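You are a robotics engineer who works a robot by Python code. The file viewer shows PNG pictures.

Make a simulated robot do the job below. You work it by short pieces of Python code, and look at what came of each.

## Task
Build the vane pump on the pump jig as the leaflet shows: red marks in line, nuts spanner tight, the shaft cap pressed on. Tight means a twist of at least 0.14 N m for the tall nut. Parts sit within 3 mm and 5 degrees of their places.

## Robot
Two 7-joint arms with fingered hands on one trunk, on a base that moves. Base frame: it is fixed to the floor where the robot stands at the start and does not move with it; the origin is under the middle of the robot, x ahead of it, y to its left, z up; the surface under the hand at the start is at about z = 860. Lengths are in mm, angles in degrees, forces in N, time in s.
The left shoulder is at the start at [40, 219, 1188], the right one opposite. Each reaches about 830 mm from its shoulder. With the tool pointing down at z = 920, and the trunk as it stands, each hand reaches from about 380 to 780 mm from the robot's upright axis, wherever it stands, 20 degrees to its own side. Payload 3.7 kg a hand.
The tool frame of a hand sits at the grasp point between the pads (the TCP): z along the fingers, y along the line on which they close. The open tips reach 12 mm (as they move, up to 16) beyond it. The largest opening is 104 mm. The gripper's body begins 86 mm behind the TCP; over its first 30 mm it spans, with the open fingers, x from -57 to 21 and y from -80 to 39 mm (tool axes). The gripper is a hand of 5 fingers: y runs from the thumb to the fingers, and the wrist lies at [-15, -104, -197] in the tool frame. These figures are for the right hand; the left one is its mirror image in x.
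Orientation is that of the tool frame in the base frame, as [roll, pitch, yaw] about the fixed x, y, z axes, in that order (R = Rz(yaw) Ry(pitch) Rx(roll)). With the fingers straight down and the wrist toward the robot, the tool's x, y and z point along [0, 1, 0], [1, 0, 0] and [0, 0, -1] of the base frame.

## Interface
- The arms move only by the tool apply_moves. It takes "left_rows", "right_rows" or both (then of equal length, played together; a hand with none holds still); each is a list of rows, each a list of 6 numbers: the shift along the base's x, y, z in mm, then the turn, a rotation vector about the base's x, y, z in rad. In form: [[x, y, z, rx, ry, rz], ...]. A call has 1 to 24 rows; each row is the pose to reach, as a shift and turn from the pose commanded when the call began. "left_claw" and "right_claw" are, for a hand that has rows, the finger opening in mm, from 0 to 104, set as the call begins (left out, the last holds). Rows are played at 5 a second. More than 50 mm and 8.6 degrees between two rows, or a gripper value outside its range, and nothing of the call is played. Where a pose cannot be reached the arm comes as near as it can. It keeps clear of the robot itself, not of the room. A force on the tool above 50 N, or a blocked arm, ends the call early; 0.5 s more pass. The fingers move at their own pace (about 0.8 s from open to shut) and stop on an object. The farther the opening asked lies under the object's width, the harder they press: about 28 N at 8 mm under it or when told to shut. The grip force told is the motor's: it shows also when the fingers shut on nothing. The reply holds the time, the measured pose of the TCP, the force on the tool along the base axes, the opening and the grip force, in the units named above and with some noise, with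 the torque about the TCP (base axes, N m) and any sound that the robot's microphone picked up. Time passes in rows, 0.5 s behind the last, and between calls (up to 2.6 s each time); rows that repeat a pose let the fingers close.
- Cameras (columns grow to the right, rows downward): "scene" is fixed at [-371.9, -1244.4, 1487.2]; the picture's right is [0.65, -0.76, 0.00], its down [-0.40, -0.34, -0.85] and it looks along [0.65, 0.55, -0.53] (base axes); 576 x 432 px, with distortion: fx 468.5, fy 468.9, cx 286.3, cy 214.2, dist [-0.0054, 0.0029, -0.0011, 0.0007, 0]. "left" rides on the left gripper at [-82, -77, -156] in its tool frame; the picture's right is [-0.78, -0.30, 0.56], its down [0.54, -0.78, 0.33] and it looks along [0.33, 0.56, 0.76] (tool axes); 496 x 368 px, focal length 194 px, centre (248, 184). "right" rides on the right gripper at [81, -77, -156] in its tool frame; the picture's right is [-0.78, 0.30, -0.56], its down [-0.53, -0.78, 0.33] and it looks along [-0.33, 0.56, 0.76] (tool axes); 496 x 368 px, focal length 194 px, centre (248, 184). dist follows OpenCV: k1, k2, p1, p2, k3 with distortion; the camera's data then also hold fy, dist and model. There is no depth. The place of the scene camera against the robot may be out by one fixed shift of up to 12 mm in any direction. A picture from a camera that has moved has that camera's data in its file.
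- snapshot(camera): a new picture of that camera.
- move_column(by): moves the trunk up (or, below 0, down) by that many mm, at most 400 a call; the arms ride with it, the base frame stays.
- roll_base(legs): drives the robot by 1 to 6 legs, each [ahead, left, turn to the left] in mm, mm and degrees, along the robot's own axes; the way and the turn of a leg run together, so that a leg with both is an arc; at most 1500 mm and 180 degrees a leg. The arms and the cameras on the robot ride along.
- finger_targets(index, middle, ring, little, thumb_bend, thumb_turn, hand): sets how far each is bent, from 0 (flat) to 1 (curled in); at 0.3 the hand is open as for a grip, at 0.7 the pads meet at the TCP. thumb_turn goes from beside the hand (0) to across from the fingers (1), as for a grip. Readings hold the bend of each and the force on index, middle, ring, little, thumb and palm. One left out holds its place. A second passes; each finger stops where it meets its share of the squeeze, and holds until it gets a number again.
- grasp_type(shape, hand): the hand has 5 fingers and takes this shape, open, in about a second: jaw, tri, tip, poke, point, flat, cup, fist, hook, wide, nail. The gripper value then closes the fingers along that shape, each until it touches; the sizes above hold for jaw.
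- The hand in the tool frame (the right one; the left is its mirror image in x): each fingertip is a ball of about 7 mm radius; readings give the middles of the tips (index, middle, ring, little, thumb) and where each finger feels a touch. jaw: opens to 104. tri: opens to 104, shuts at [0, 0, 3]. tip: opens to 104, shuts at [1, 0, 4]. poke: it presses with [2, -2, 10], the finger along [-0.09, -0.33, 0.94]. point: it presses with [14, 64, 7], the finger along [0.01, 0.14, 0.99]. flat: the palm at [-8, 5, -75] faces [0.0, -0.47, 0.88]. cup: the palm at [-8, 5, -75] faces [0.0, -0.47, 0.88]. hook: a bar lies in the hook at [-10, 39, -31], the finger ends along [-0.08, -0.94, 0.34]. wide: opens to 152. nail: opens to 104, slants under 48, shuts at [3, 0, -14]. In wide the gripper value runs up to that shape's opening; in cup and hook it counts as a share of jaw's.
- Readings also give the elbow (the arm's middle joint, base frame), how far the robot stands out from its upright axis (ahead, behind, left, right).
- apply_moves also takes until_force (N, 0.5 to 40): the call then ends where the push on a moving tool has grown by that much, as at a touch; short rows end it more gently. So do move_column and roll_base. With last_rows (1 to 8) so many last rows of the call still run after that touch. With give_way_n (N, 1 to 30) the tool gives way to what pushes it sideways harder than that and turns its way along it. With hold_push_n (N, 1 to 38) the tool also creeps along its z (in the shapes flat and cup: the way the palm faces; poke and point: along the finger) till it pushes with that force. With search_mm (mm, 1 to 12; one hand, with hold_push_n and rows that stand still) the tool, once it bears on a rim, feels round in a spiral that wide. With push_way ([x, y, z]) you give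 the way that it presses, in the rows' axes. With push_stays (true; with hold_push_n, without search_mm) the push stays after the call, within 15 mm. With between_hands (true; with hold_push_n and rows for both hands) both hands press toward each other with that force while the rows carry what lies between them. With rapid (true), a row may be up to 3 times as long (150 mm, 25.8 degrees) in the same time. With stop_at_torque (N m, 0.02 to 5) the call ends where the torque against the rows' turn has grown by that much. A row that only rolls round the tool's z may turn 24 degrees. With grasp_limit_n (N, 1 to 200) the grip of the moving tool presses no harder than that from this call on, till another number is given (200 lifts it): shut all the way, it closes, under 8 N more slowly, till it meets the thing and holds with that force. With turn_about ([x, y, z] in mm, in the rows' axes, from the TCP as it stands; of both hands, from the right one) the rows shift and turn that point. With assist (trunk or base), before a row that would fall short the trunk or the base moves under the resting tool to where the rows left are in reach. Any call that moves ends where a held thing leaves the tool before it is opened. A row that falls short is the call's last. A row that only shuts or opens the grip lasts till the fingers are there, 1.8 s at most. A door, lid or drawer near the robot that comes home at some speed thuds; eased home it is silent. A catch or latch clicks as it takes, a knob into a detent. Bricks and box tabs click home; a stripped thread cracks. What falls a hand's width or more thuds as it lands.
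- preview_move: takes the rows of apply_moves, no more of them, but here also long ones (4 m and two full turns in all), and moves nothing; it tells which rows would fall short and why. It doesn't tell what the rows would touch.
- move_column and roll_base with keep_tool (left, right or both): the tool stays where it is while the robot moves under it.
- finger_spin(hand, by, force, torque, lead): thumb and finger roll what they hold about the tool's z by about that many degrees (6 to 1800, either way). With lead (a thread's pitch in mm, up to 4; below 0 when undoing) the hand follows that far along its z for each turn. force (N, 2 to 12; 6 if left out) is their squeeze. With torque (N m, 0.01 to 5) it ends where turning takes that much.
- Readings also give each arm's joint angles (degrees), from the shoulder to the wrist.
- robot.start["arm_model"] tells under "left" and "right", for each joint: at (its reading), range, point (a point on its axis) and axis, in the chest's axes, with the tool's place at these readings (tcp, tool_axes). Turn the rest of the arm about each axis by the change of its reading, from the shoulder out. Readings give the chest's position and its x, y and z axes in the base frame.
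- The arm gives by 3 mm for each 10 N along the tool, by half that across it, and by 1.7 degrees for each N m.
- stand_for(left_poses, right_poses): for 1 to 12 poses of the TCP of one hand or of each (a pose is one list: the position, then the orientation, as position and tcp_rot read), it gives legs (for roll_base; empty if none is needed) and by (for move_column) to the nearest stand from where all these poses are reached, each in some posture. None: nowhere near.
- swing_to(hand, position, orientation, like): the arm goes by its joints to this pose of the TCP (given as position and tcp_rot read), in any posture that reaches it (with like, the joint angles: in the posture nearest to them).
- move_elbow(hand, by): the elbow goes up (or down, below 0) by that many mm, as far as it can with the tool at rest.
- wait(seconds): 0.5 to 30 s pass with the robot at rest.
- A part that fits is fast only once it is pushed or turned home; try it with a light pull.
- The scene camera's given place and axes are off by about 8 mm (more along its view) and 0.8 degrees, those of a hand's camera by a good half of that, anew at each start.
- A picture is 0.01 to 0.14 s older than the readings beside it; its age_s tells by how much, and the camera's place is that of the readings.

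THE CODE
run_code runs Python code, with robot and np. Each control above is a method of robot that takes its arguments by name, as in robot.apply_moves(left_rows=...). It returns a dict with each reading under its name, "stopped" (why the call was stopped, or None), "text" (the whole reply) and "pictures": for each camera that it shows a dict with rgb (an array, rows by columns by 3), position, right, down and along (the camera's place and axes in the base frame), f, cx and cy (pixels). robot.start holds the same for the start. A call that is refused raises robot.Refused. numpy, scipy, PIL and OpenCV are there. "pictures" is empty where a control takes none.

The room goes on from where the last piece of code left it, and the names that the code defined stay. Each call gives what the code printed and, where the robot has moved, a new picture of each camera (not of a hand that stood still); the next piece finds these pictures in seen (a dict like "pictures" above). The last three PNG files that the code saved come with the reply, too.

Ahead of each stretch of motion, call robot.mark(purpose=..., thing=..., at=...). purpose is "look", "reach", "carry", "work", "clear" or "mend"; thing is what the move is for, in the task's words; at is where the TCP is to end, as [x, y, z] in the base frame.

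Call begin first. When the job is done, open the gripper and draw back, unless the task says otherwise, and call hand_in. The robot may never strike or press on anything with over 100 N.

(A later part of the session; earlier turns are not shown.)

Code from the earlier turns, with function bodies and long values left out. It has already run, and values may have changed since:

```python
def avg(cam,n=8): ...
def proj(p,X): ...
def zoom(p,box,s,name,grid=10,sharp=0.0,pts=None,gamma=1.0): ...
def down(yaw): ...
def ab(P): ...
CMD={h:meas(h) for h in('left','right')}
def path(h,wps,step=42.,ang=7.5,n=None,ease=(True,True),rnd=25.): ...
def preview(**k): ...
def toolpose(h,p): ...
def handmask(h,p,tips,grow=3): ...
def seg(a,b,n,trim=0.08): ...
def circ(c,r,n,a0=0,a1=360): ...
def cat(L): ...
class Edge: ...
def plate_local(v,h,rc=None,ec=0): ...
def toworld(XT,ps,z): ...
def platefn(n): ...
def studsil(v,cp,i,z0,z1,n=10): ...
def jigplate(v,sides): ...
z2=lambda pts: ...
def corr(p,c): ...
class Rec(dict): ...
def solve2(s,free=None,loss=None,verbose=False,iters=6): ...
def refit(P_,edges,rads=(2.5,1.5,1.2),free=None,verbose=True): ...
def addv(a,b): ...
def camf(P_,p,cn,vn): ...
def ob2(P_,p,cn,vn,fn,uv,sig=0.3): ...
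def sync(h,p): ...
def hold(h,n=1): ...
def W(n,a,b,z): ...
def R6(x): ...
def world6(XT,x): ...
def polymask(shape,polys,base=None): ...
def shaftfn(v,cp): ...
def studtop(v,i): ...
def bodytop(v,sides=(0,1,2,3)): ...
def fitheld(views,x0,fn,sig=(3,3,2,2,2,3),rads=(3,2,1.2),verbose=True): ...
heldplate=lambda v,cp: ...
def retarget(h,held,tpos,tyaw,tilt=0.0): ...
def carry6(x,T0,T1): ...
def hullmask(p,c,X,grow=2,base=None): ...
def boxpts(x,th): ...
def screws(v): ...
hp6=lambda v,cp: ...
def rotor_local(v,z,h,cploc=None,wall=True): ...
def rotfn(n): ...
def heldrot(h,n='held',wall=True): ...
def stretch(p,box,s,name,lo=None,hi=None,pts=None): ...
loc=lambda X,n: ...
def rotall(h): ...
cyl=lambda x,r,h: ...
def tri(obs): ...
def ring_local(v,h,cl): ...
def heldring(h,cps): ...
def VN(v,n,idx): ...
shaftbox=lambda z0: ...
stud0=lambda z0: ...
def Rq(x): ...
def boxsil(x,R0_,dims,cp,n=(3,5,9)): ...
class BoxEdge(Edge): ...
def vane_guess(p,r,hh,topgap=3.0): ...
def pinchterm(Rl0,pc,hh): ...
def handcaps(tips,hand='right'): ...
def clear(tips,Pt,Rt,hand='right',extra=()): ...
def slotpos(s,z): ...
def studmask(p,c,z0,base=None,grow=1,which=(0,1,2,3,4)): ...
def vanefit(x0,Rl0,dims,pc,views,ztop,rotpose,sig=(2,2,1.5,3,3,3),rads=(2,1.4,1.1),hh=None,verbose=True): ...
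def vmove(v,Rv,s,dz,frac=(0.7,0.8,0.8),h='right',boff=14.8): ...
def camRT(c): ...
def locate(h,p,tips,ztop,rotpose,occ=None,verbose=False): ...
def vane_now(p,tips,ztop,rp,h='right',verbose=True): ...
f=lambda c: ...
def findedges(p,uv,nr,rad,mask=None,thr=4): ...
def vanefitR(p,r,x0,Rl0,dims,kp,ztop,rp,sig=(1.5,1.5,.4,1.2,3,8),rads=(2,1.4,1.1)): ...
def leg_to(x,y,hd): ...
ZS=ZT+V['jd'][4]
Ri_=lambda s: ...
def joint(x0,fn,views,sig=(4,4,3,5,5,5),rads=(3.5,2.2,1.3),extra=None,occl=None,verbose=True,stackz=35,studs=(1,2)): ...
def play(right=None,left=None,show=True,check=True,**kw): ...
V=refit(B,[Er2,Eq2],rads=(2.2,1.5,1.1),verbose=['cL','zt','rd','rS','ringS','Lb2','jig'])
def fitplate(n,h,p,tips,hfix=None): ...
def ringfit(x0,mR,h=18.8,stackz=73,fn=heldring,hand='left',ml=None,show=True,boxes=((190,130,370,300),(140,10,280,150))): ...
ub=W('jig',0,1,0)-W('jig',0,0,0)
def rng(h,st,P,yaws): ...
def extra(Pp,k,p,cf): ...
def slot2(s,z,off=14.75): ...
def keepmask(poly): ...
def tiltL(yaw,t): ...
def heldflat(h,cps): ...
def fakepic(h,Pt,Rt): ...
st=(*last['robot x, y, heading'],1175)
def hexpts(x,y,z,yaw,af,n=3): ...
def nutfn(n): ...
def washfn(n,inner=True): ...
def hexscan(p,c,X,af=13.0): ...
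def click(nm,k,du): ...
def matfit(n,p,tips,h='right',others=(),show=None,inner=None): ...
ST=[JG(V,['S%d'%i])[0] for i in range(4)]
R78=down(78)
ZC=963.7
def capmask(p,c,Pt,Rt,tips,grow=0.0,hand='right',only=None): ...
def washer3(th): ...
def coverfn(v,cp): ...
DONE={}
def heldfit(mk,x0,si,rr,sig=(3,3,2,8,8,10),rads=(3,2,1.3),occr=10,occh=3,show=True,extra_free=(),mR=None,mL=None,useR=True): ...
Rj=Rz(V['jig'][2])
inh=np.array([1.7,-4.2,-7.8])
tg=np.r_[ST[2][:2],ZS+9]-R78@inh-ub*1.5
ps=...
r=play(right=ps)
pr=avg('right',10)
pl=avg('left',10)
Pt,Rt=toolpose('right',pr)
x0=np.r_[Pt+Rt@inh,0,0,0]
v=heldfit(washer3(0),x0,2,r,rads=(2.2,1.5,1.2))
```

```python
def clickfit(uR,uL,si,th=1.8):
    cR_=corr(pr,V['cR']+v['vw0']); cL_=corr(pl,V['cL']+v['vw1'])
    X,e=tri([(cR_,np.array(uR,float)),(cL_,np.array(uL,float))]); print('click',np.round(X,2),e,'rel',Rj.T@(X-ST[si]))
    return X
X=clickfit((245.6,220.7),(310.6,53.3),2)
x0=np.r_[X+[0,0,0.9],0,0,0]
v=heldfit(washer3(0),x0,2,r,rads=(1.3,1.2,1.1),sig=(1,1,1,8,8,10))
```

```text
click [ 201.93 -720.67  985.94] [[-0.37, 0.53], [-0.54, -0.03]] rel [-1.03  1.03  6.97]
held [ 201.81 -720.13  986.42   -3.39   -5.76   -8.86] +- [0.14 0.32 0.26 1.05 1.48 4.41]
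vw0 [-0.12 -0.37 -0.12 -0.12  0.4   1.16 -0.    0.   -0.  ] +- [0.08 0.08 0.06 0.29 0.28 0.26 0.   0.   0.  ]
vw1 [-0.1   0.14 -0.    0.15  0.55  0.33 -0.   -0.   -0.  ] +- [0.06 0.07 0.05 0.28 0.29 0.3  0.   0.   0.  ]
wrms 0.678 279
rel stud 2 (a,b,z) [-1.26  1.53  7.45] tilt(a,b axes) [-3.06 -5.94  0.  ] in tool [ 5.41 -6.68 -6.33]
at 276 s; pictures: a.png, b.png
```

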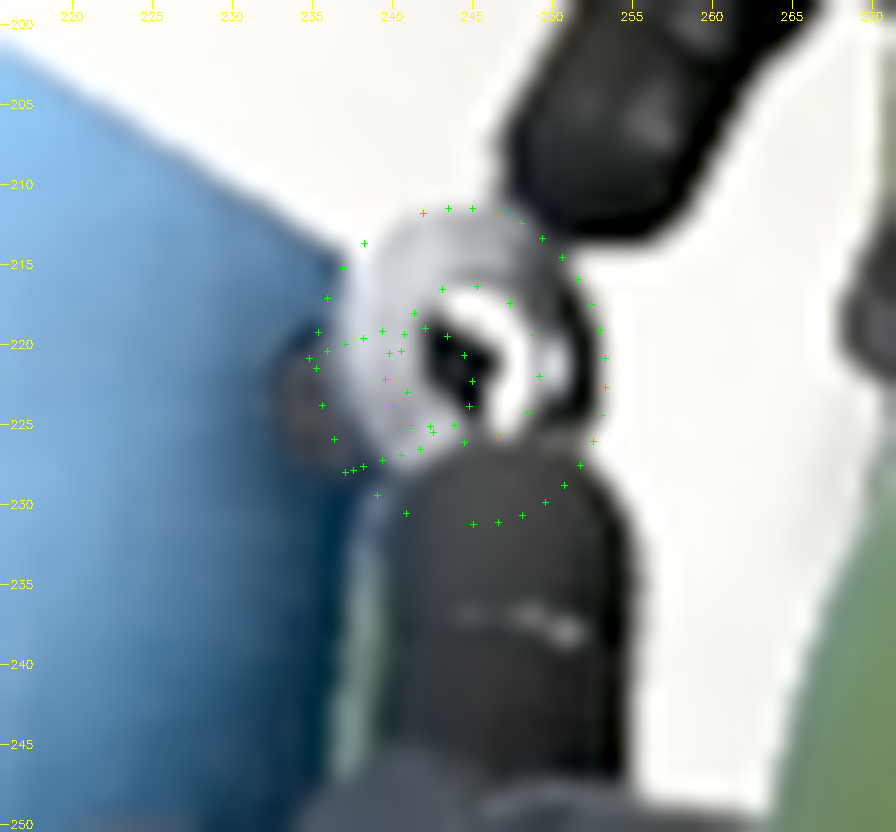

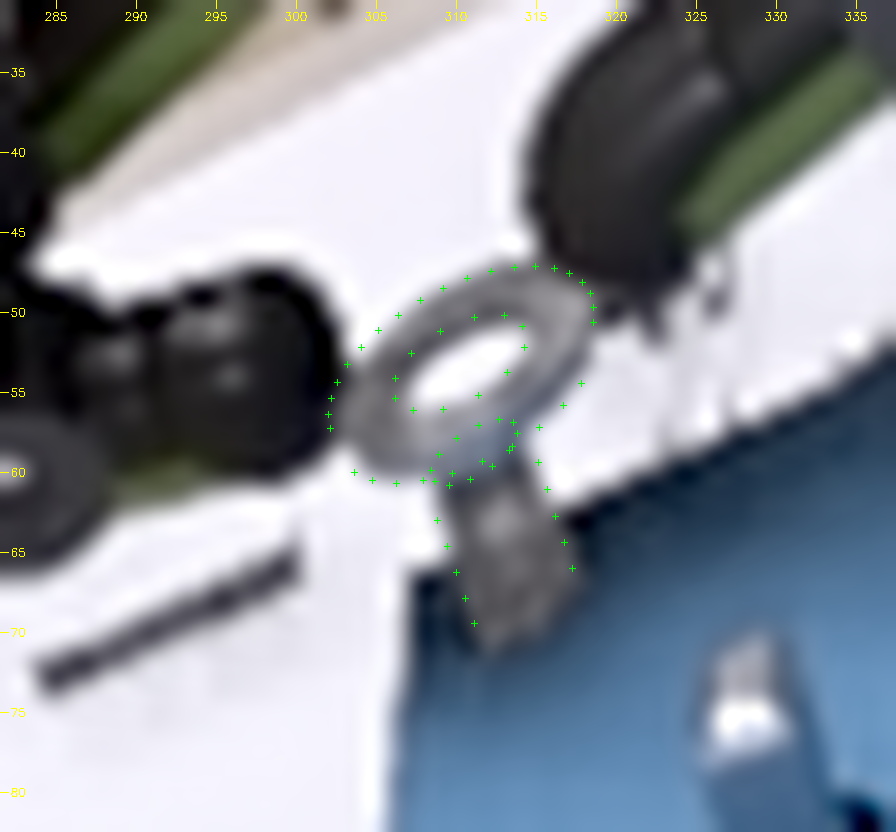

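```python
cR_=corr(pr,V['cR']+v['vw0']); print('cover corner px',proj(cR_,W('jig',28.9,-52.9,ZC)[None]))
held=v['held'].copy(); held[:2]=(held[:2]+X[:2])/2
sync('right',pr); Pt,Rt=CMD['right']; d=ST[2]-held[:3]; tp=Pt+np.r_[d[:2]*0.7,0]
ps=[(tp+[0,0,-z],Rt) for z in (1,3,5.5,8,11,14)]
T0=toolpose('right',pr); r=play(right=ps,until_force=2.5); print(r['right_fingertips'],r.get('right_touch'))
pr=avg('right',8); pl=avg('left',8); print(toolpose('right',pr)[0]-T0[0])
stretch(pr,(218,198,274,250),16,'a.png'); stretch(pl,(284,38,340,90),16,'b.png')
```

```text
cover corner px [[246.09 221.93]]
sync right [ 207.27 -726.82  980.14] [179.7    0.17  78.18]
t 278.0 stopped: stopped in row 6 (right hand): the force on the tool changed by as much as was asked; the commanded pose now lies on the row's line, as far along as the tool got
  right [206.7, -727.2, 969.1] [180.0, 0.2, 78.2] F [0.6, -0.4, 1.0] T [0.05, 0.1, 0.02] w 11.5 g 4.9 ff [5.1, 0.0, 0.0, 0.0, 6.2, 0.0]
  >> right joints allow a turn about the tool's z of: [100.0, -230.0] | stopped in row 6 (right hand): the force on the tool changed by as much as was asked; the commanded pose now lies on the row's line, as far along as the tool got
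[[4.3, 9.3, -13.5], [-8.6, -3.6, -57.0], [-25.8, -5.0, -63.9], [-35.8, -5.2, -69.4], [1.7, -18.9, -14.9]] [[1.9, 3.8, -8.5], None, None, None, [1.0, -13.5, -7.6]]
[ -1.    -0.14 -11.14]
at 278 s; pictures: scene, right, a.png, b.png
```

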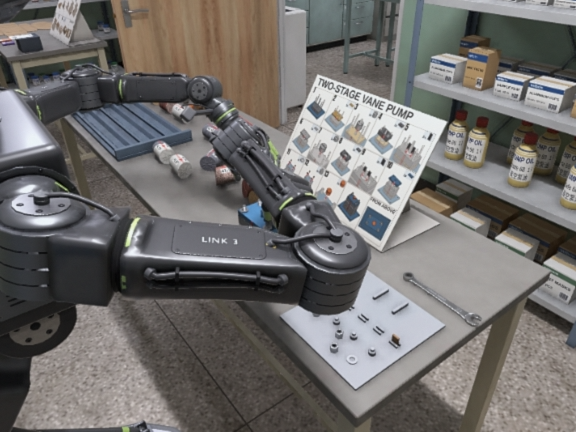

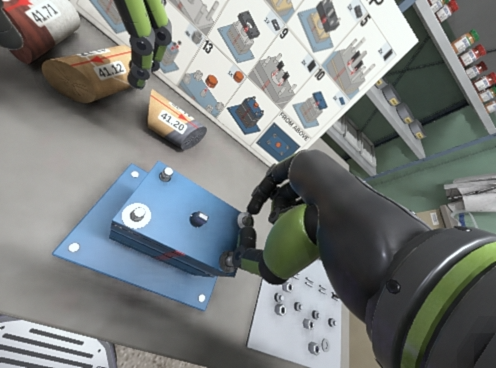

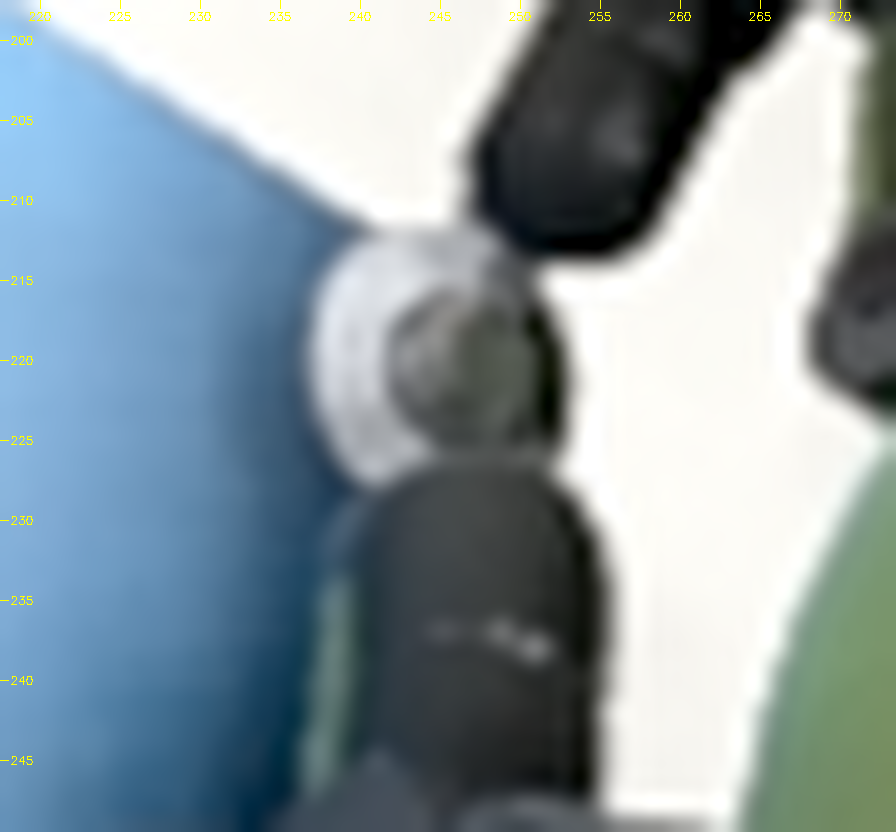

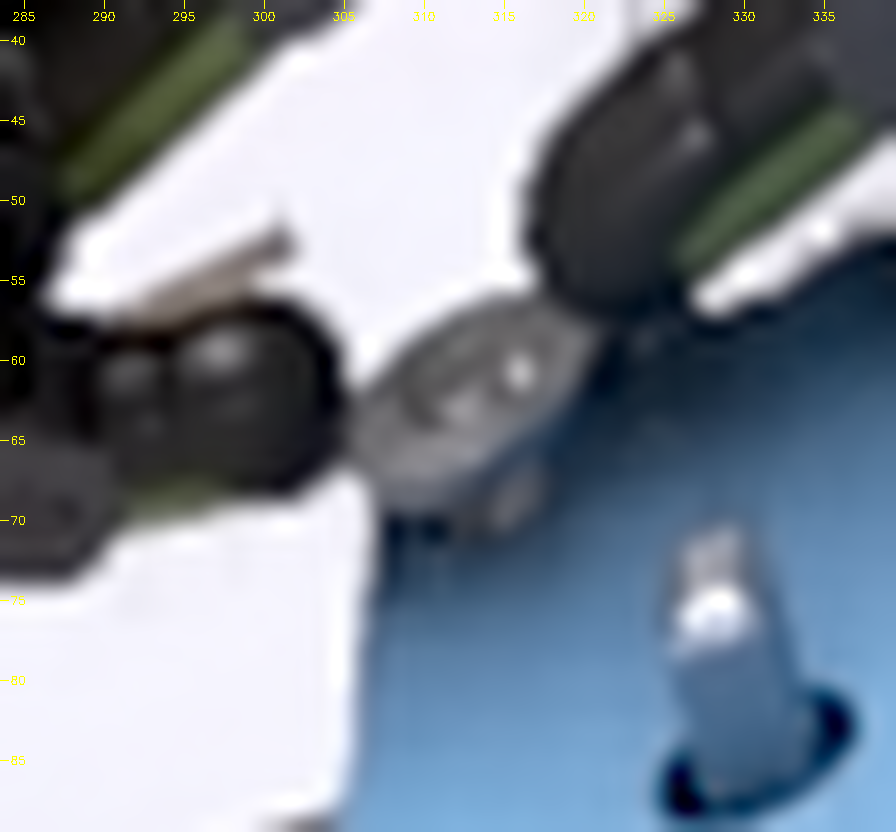

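```python
sync('right',pr); Pt,Rt=CMD['right']
print(rng('right',st,np.r_[V['wf2'][:2],858],[20,33,50,70,93,120,150]))
for yw in (33,93):
    Rw_=down(yw); pw=np.r_[V['wf2'][:2],880]-Rw_@np.array([2.3,-0.5,0])
    ps=path('right',[(np.r_[Pt[:2],990],None),(np.array([180,-790,990.]),70),(np.r_[pw[:2],915],yw),(pw,yw),(pw-[0,0,22],yw)],step=42,rnd=10)
    print(yw,len(ps)); pv=preview(right=ps)
```

```text
sync right [ 206.28 -726.96  969.01] [179.77   0.08  78.14]
[18, 17, 15, 17, 23, 33, 45]
33 11
every row is in reach
right fingertips at the last pose, as now bent (base frame): [[89.0, -987.0, 871.0], [73.0, -983.0, 914.0], [57.0, -991.0, 921.0], [47.0, -996.0, 926.0], [73.0, -965.0, 872.0]]
93 11
every row is in reach
right fingertips at the last pose, as now bent (base frame): [[92.0, -977.0, 871.0], [80.0, -990.0, 914.0], [79.0, -1007.0, 921.0], [79.0, -1018.0, 926.0], [65.0, -981.0, 872.0]]
at 278 s; pictures: scene
```

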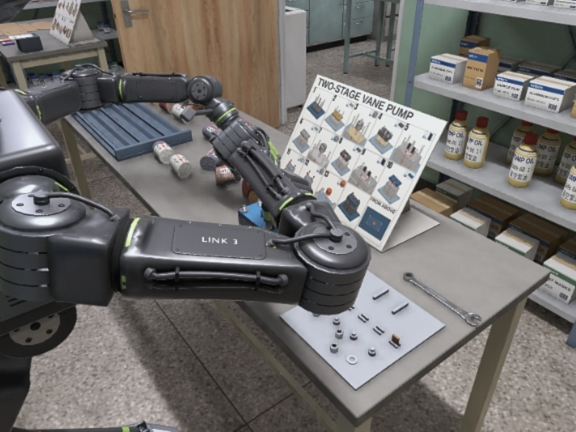

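```python
Pt,Rt=CMD['right']; yw=33
Rw_=down(yw); pw=np.r_[V['wf2'][:2],872]-Rw_@np.array([2.3,-0.5,0])
sv=CMD['right']; CMD['right']=(Pt+[0,0,4],Rt)
ps=path('right',[(np.r_[Pt[:2],990],None),(np.array([180,-790,990.]),70),(np.r_[pw[:2],912],yw),(pw,yw)],step=40,rnd=10); CMD['right']=sv
ps=[(Pt+[0,0,-0.5],Rt),(Pt+[0,0,-0.5],Rt),(Pt+[0,0,4],Rt)]+ps
robot.mark(purpose='reach',thing='washer',at=[float(pw[0]),float(pw[1]),858.])
r=play(right=ps,right_claw=28.5); print(r['right_fingertips'])
pr=avg('right',12); pl=avg('left',10); V['wf2'][2]=865.3
Xw=matfit('wf2',pr,r['right_fingertips'],show='a.png'); zoom(pl,(290,30,390,130),10,'b.png',gamma=0.9)
```

```text
t 282.5 stopped: None
  right [80.7, -980.0, 871.0] [-179.8, 0.1, 33.2] F [-0.6, 0.0, 0.0] T [-0.02, 0.01, 0.0] w 31.1 g 0.0 ff [0.0, 0.1, 0.1, 0.0, 0.0, 0.0]
  >> right joints allow a turn about the tool's z of: [80.0, -250.0]
[[1.9, 22.0, -14.4], [-8.1, -3.7, -46.8], [-25.1, -7.0, -56.5], [-37.5, -8.3, -62.0], [2.3, -22.3, -15.7]]
wf2 [  81.24 -977.33  865.26] +- [0.16 0.25 0.3 ]
wrms 0.557 26
wf2 in tool [ 3.09 -0.47  6.35]
at 282 s; pictures: scene, right, a.png, b.png
```

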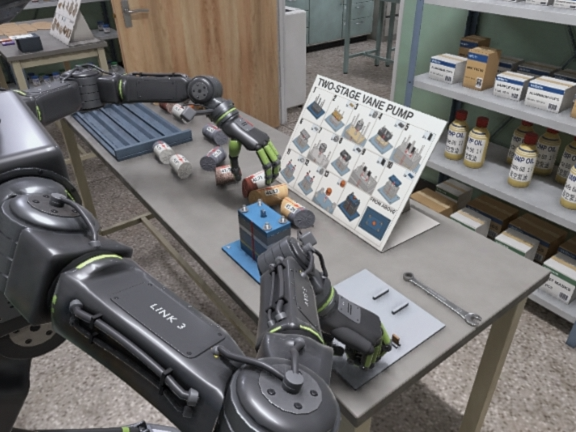

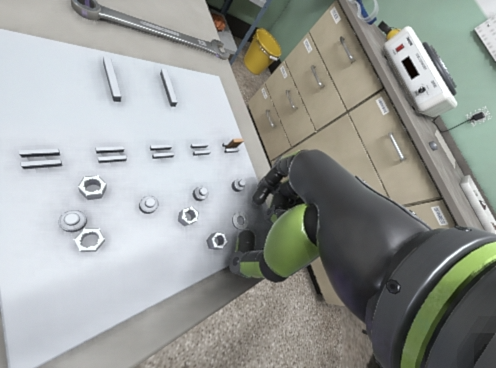

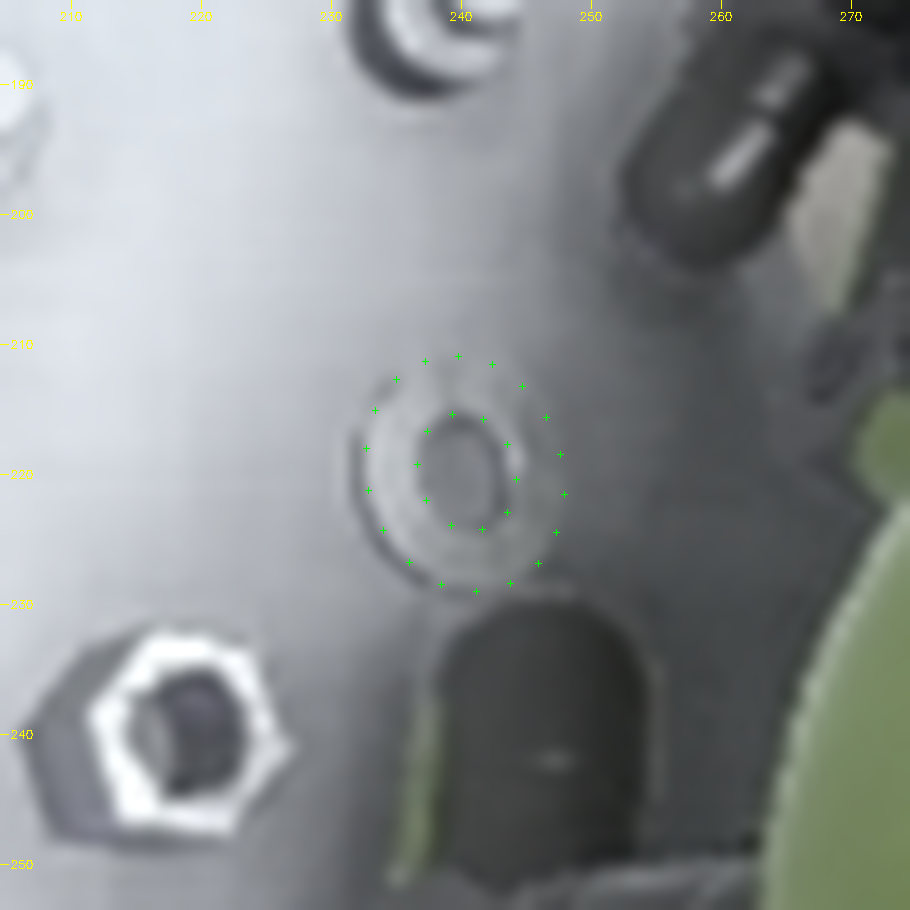

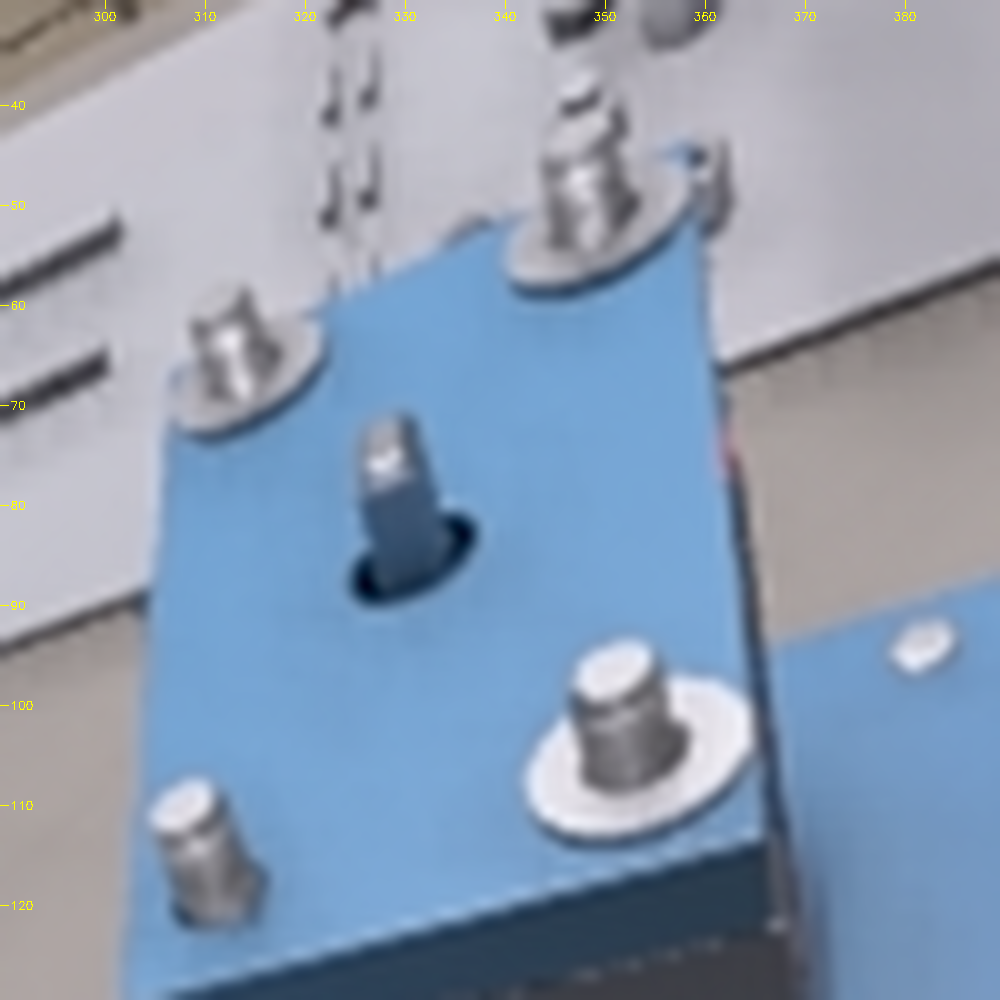

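```python
R_sp=pr; R_spT=r['right_fingertips']; DONE[2]=3
sync('right',pr); Pt,Rt=CMD['right']
r=play(right=[(np.r_[Pt[:2],z],Rt) for z in (867,863,860.8)])
pr=avg('right',6); V['wf2']=Xw.copy(); Xw=matfit('wf2',pr,r['right_fingertips'],show='a.png'); Pt,Rt=toolpose('right',pr); off=Rt.T@(Xw-Pt)
if abs(off[0]-2.5)<2 and abs(off[1]+0.5)<3:
    r=play(right=hold('right',3),hold_push_n=3); print(r['right_fingertips'],r.get('right_touch'))
    if r['right_ft_force'][2]>1.5:
        r=play(right=hold('right',5),hold_push_n=3,right_claw=0,grasp_limit_n=5); print(r['right_fingertips'],r.get('right_touch'))
    pr=avg('right',8); zoom(pr,(215,180,285,250),13,'b.png',gamma=0.7)
```

```text
sync right [  78.92 -979.42  871.62] [-179.93    0.09   33.19]
t 283.4 stopped: None
  right [81.9, -979.8, 859.3] [-179.8, 0.1, 33.3] F [0.5, -0.8, 0.3] T [-0.03, 0.0, 0.02] w 31.1 g 0.1 ff [0.1, 0.1, 0.1, 0.0, 0.0, 0.0]
  >> right joints allow a turn about the tool's z of: [80.0, -70.0]
wf2 [  82.02 -977.    865.25] +- [0.17 0.26 0.3 ]
wrms 0.521 24
wf2 in tool [ 2.47 -1.   -5.88]
t 284.5 stopped: None
  right [82.9, -979.0, 857.1] [-179.9, 0.0, 33.2] F [0.0, 0.3, 1.5] T [-0.01, 0.01, -0.01] w 29.3 g 4.9 ff [0.7, 0.0, 0.1, 0.1, 0.9, 0.0]
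  >> right joints allow a turn about the tool's z of: [80.0, -70.0]
[[1.7, 19.4, -14.7], [-8.7, -3.6, -47.8], [-25.1, -7.0, -56.5], [-36.1, -8.5, -62.4], [1.7, -21.5, -16.3]] [[6.2, 16.3, -7.7], None, None, None, [0.0, -23.5, -8.0]]
at 285 s; pictures: scene, right, a.png, b.png
```

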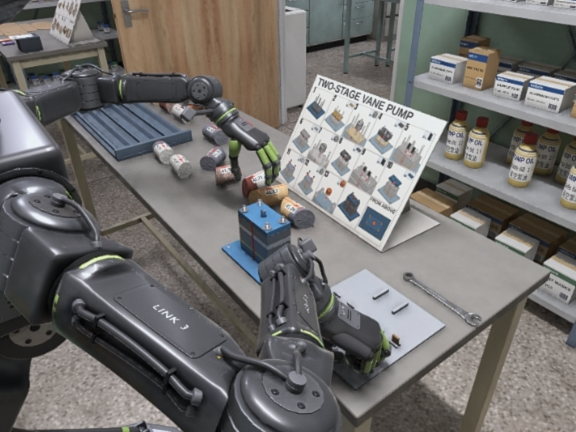

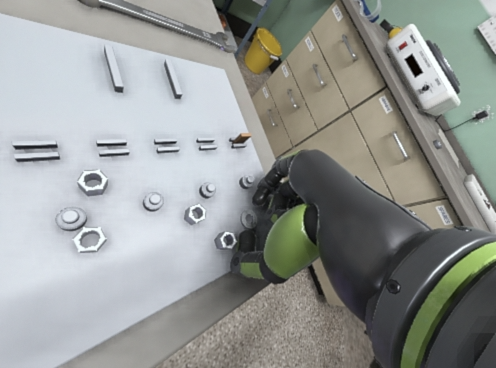

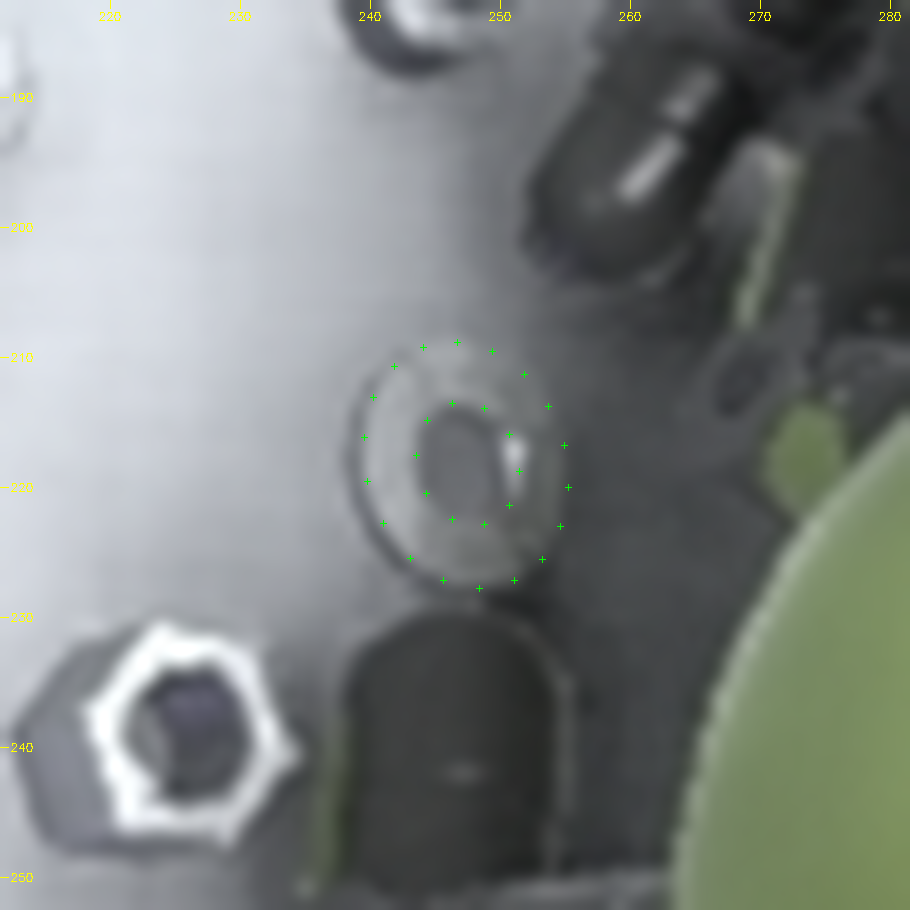

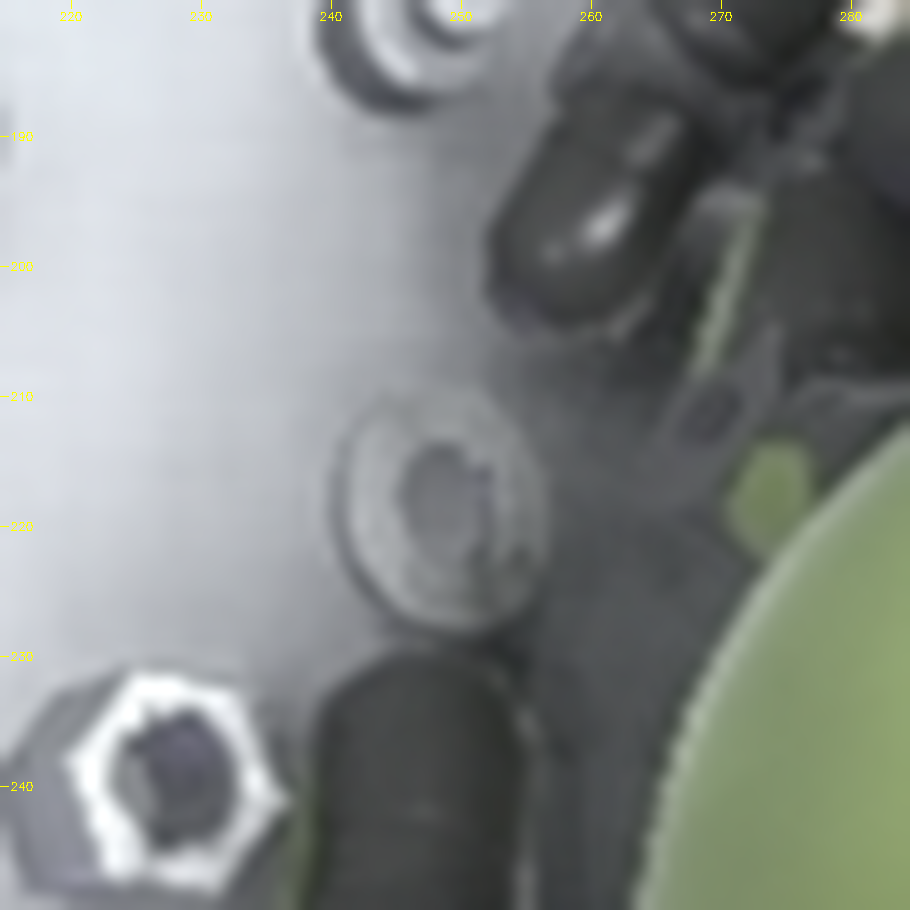

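```python
r=play(right=hold('right',5),hold_push_n=3,right_claw=0,grasp_limit_n=5); print(r['right_fingertips'],r.get('right_touch'))
pr=avg('right',4); zoom(pr,(215,180,285,250),13,'a.png',gamma=0.7)
if 9<r['right_width']<19:
    sync('right',pr); Pt,Rt=CMD['right']
    robot.mark(purpose='carry',thing='washer',at=[float(ST[3][0]),float(ST[3][1]),968.])
    r=play(right=[(Pt+[0,0,z],Rt) for z in (4,12,20)]); print(r['right_fingertips'],r.get('right_touch'))
    pr=avg('right',8); zoom(pr,(215,180,285,250),13,'b.png',gamma=0.7)
```

```text
t 286.1 stopped: None
  right [82.7, -979.4, 857.5] [-179.9, 0.0, 33.2] F [0.8, -0.4, 3.3] T [-0.02, 0.0, 0.0] w 13.8 g 4.5 ff [5.9, 0.0, 0.0, 0.0, 5.0, 0.0]
  >> right joints allow a turn about the tool's z of: [80.0, -70.0]
[[4.0, 12.6, -14.1], [-7.9, -3.1, -56.8], [-25.1, -5.0, -64.2], [-37.5, -7.4, -69.0], [3.0, -15.1, -14.9]] [[5.7, 9.4, -7.4], None, None, None, [3.8, -9.9, -9.0]]
sync right [  81.1  -979.7   858.29] [179.98  -0.09  33.26]
t 287.1 stopped: None
  right [81.8, -980.2, 877.9] [-179.8, 0.1, 33.2] F [0.8, -0.4, 0.5] T [-0.03, 0.03, 0.01] w 13.4 g 2.8 ff [2.5, 0.1, 0.1, 0.0, 2.5, 0.0]
  >> right joints allow a turn about the tool's z of: [80.0, -250.0]
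[[3.0, 12.5, -13.7], [-8.0, -3.0, -54.4], [-24.5, -5.8, -63.0], [-35.8, -7.2, -67.2], [3.0, -15.1, -14.9]] [[4.3, 8.1, -7.8], None, None, None, [4.2, -9.9, -7.9]]
at 287 s; pictures: scene, right, a.png, b.png
```

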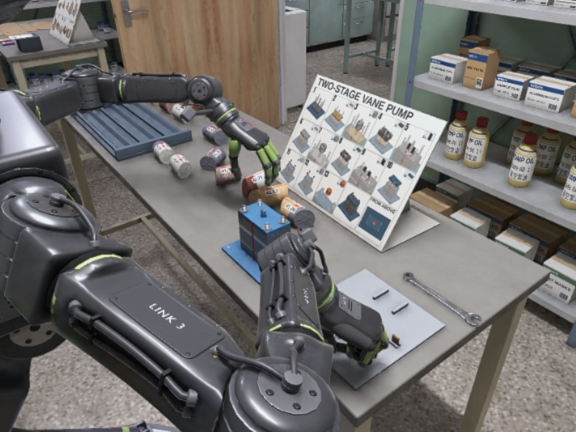

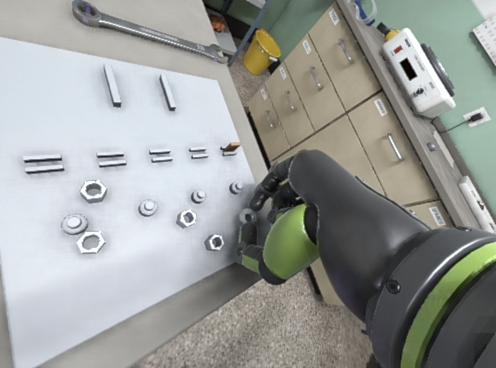

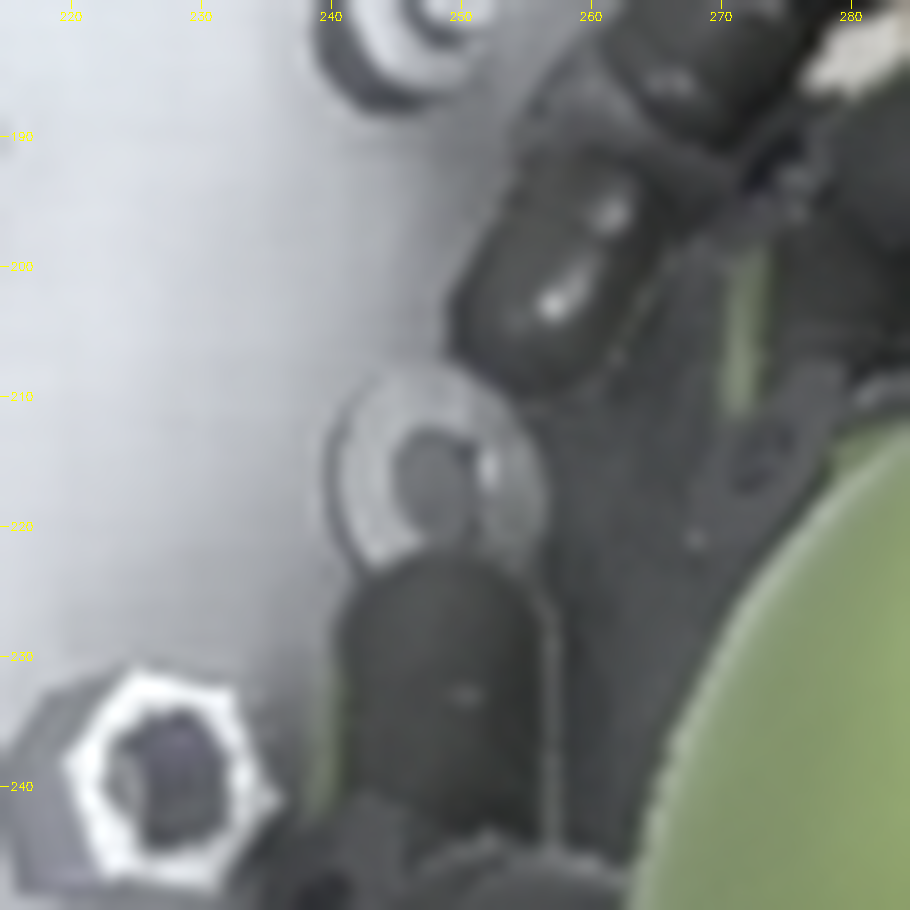

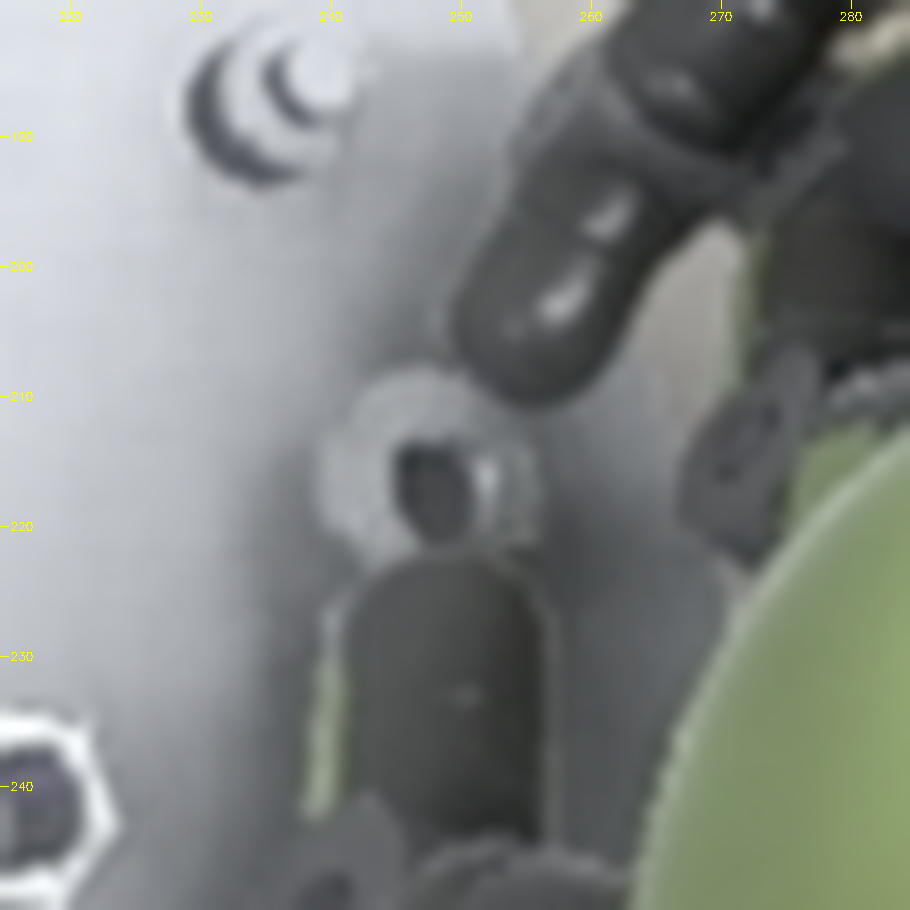

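```python
sync('right',pr); Pt,Rt=CMD['right']; inh=np.array([3.8,-1.6,-7.5])
tg=np.r_[ST[3][:2],ZS+8.5]-R78@inh-ub*1.0
ps=path('right',[(np.r_[Pt[:2]+[4,12],905],None),(np.array([165,-790,992.]),62),(np.r_[tg[:2],998],78),(tg,78)],step=36,ang=6,rnd=10)
r=play(right=ps); print(r['right_fingertips'],r.get('right_touch'))
pr=avg('right',10); pl=avg('left',10)
Pt,Rt=toolpose('right',pr); x0=np.r_[Pt+Rt@inh,0,0,0]
v=heldfit(washer3(0),x0,3,r,rads=(2.2,1.5,1.2))
```

```text
sync right [  80.06 -980.07  876.96] [-179.94    0.04   33.19]
t 290.8 stopped: None
  right [223.4, -647.3, 980.4] [-179.8, 0.1, 77.7] F [-1.3, 0.1, -0.8] T [0.0, -0.02, 0.02] w 12.1 g 3.2 ff [2.9, 0.0, 0.0, 0.0, 2.9, 0.0]
  >> right joints allow a turn about the tool's z of: [110.0, -220.0]
[[4.1, 12.6, -14.2], [-8.5, -2.7, -53.1], [-24.6, -5.8, -60.7], [-35.8, -7.2, -67.2], [2.5, -14.5, -15.0]] [[4.9, 8.2, -6.6], None, None, None, [3.0, -10.5, -8.1]]
held [ 221.27 -642.96  986.79   -0.02    1.93    2.1 ] +- [0.19 0.42 0.46 1.11 1.64 7.79]
vw0 [-0.01 -0.09 -0.02  0.04  0.58  0.65  0.    0.   -0.  ] +- [0.07 0.07 0.06 0.31 0.27 0.32 0.   0.   0.  ]
vw1 [ 0.01  0.12 -0.07  1.44 -0.24  0.98  0.   -0.    0.  ] +- [0.08 0.07 0.07 0.32 0.38 0.38 0.   0.   0.  ]
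wrms 0.578 233
rel stud 3 (a,b,z) [ 1.69 -1.08  7.82] tilt(a,b axes) [-0.49  1.87  0.  ] in tool [ 2.62 -1.55 -5.85]
at 291 s; pictures: scene, right, a.png, b.png
```

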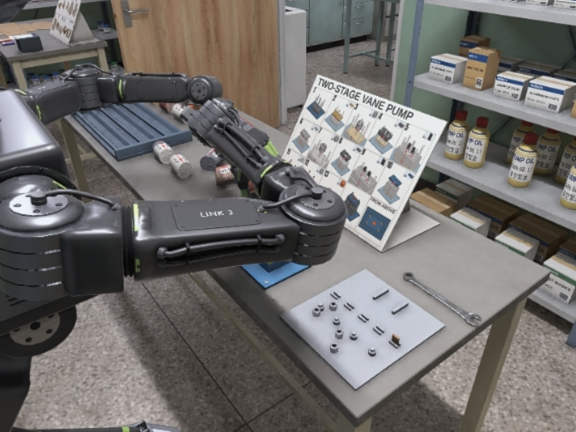

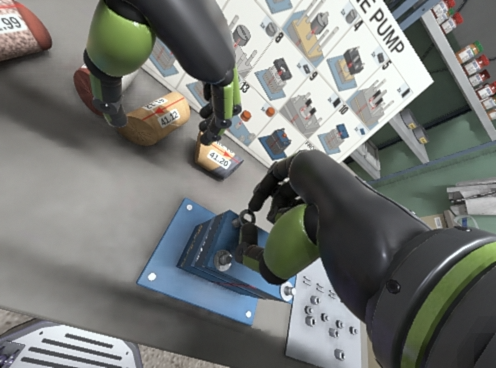

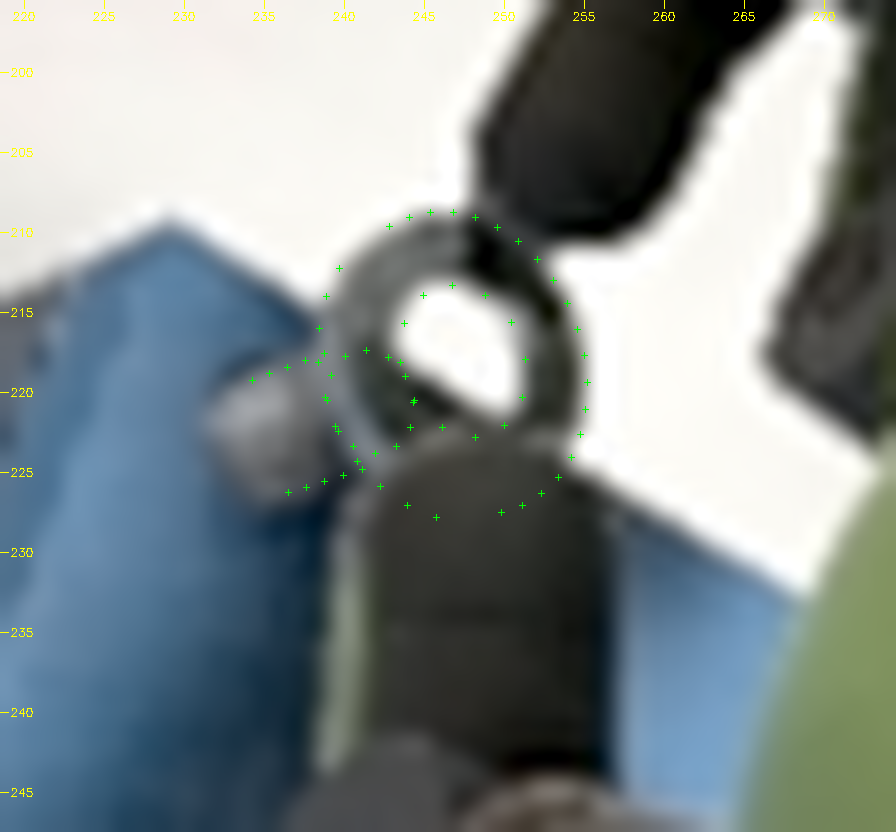

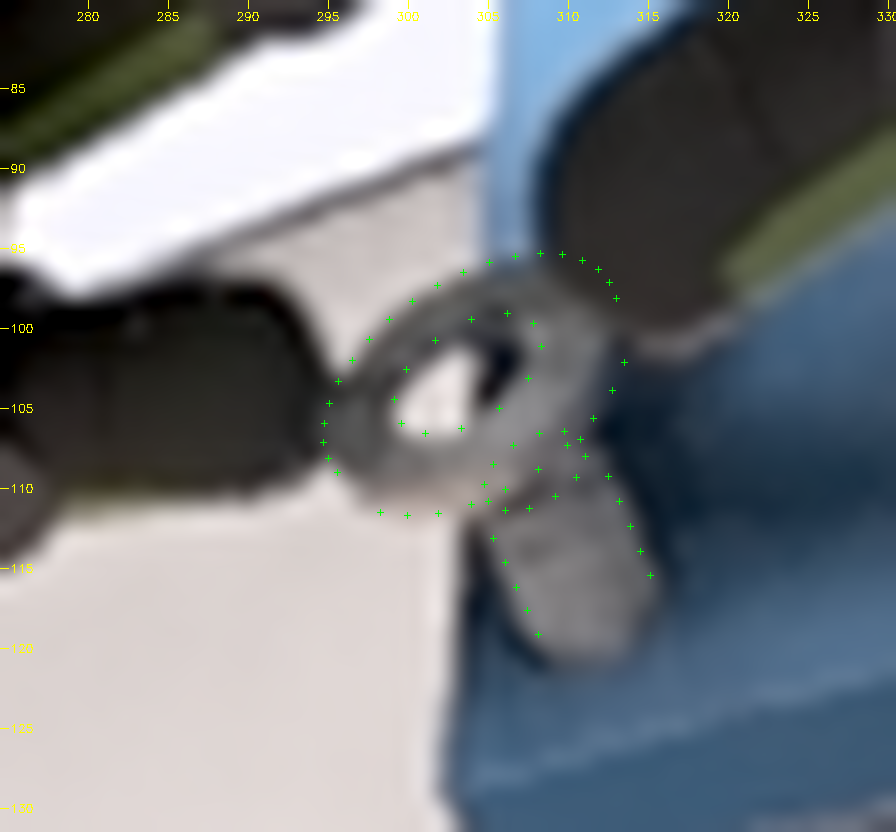

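```python
held=v['held'].copy(); held[:3]+=Rj@np.array([0.1,0.3,0])
sync('right',pr); Pt,Rt=CMD['right']; d=ST[3]-held[:3]; tp=Pt+np.r_[d[:2]*0.75,0]
T0=toolpose('right',pr); r=play(right=[(tp+[0,0,-1.2],Rt),(tp+[0,0,-4],Rt)])
pr=avg('right',8); pl=avg('left',8); x0=carry6(held,T0,toolpose('right',pr))
v=heldfit(washer3(0),x0,3,r,rads=(1.8,1.3,1.1),sig=(1.5,1.5,1.5,3,3,10))
```

```text
sync right [ 222.2  -645.87  980.95] [-179.88    0.16   77.67]
t 291.6 stopped: None
  right [222.2, -645.9, 976.0] [-179.8, 0.1, 77.7] F [-0.9, -0.8, -0.6] T [0.02, 0.02, 0.0] w 12.1 g 2.4 ff [2.8, 0.1, 0.0, 0.0, 3.0, 0.0]
  >> right joints allow a turn about the tool's z of: [120.0, -230.0]
held [ 219.75 -641.92  982.5    -1.01    4.      2.73] +- [0.19 0.39 0.43 1.27 1.55 9.74]
vw0 [ 0.02 -0.06  0.03 -1.38  0.48  0.15  0.    0.   -0.  ] +- [0.07 0.07 0.06 0.33 0.27 0.32 0.   0.   0.  ]
vw1 [ 0.01  0.17 -0.08  1.38 -0.34  1.29 -0.   -0.    0.  ] +- [0.07 0.07 0.06 0.32 0.35 0.36 0.   0.   0.  ]
wrms 0.62 229
rel stud 3 (a,b,z) [-0.02 -0.38  3.52] tilt(a,b axes) [-2.    3.61  0.  ] in tool [ 4.16 -2.1  -5.6 ]
at 292 s; pictures: scene, right, a.png, b.png
```

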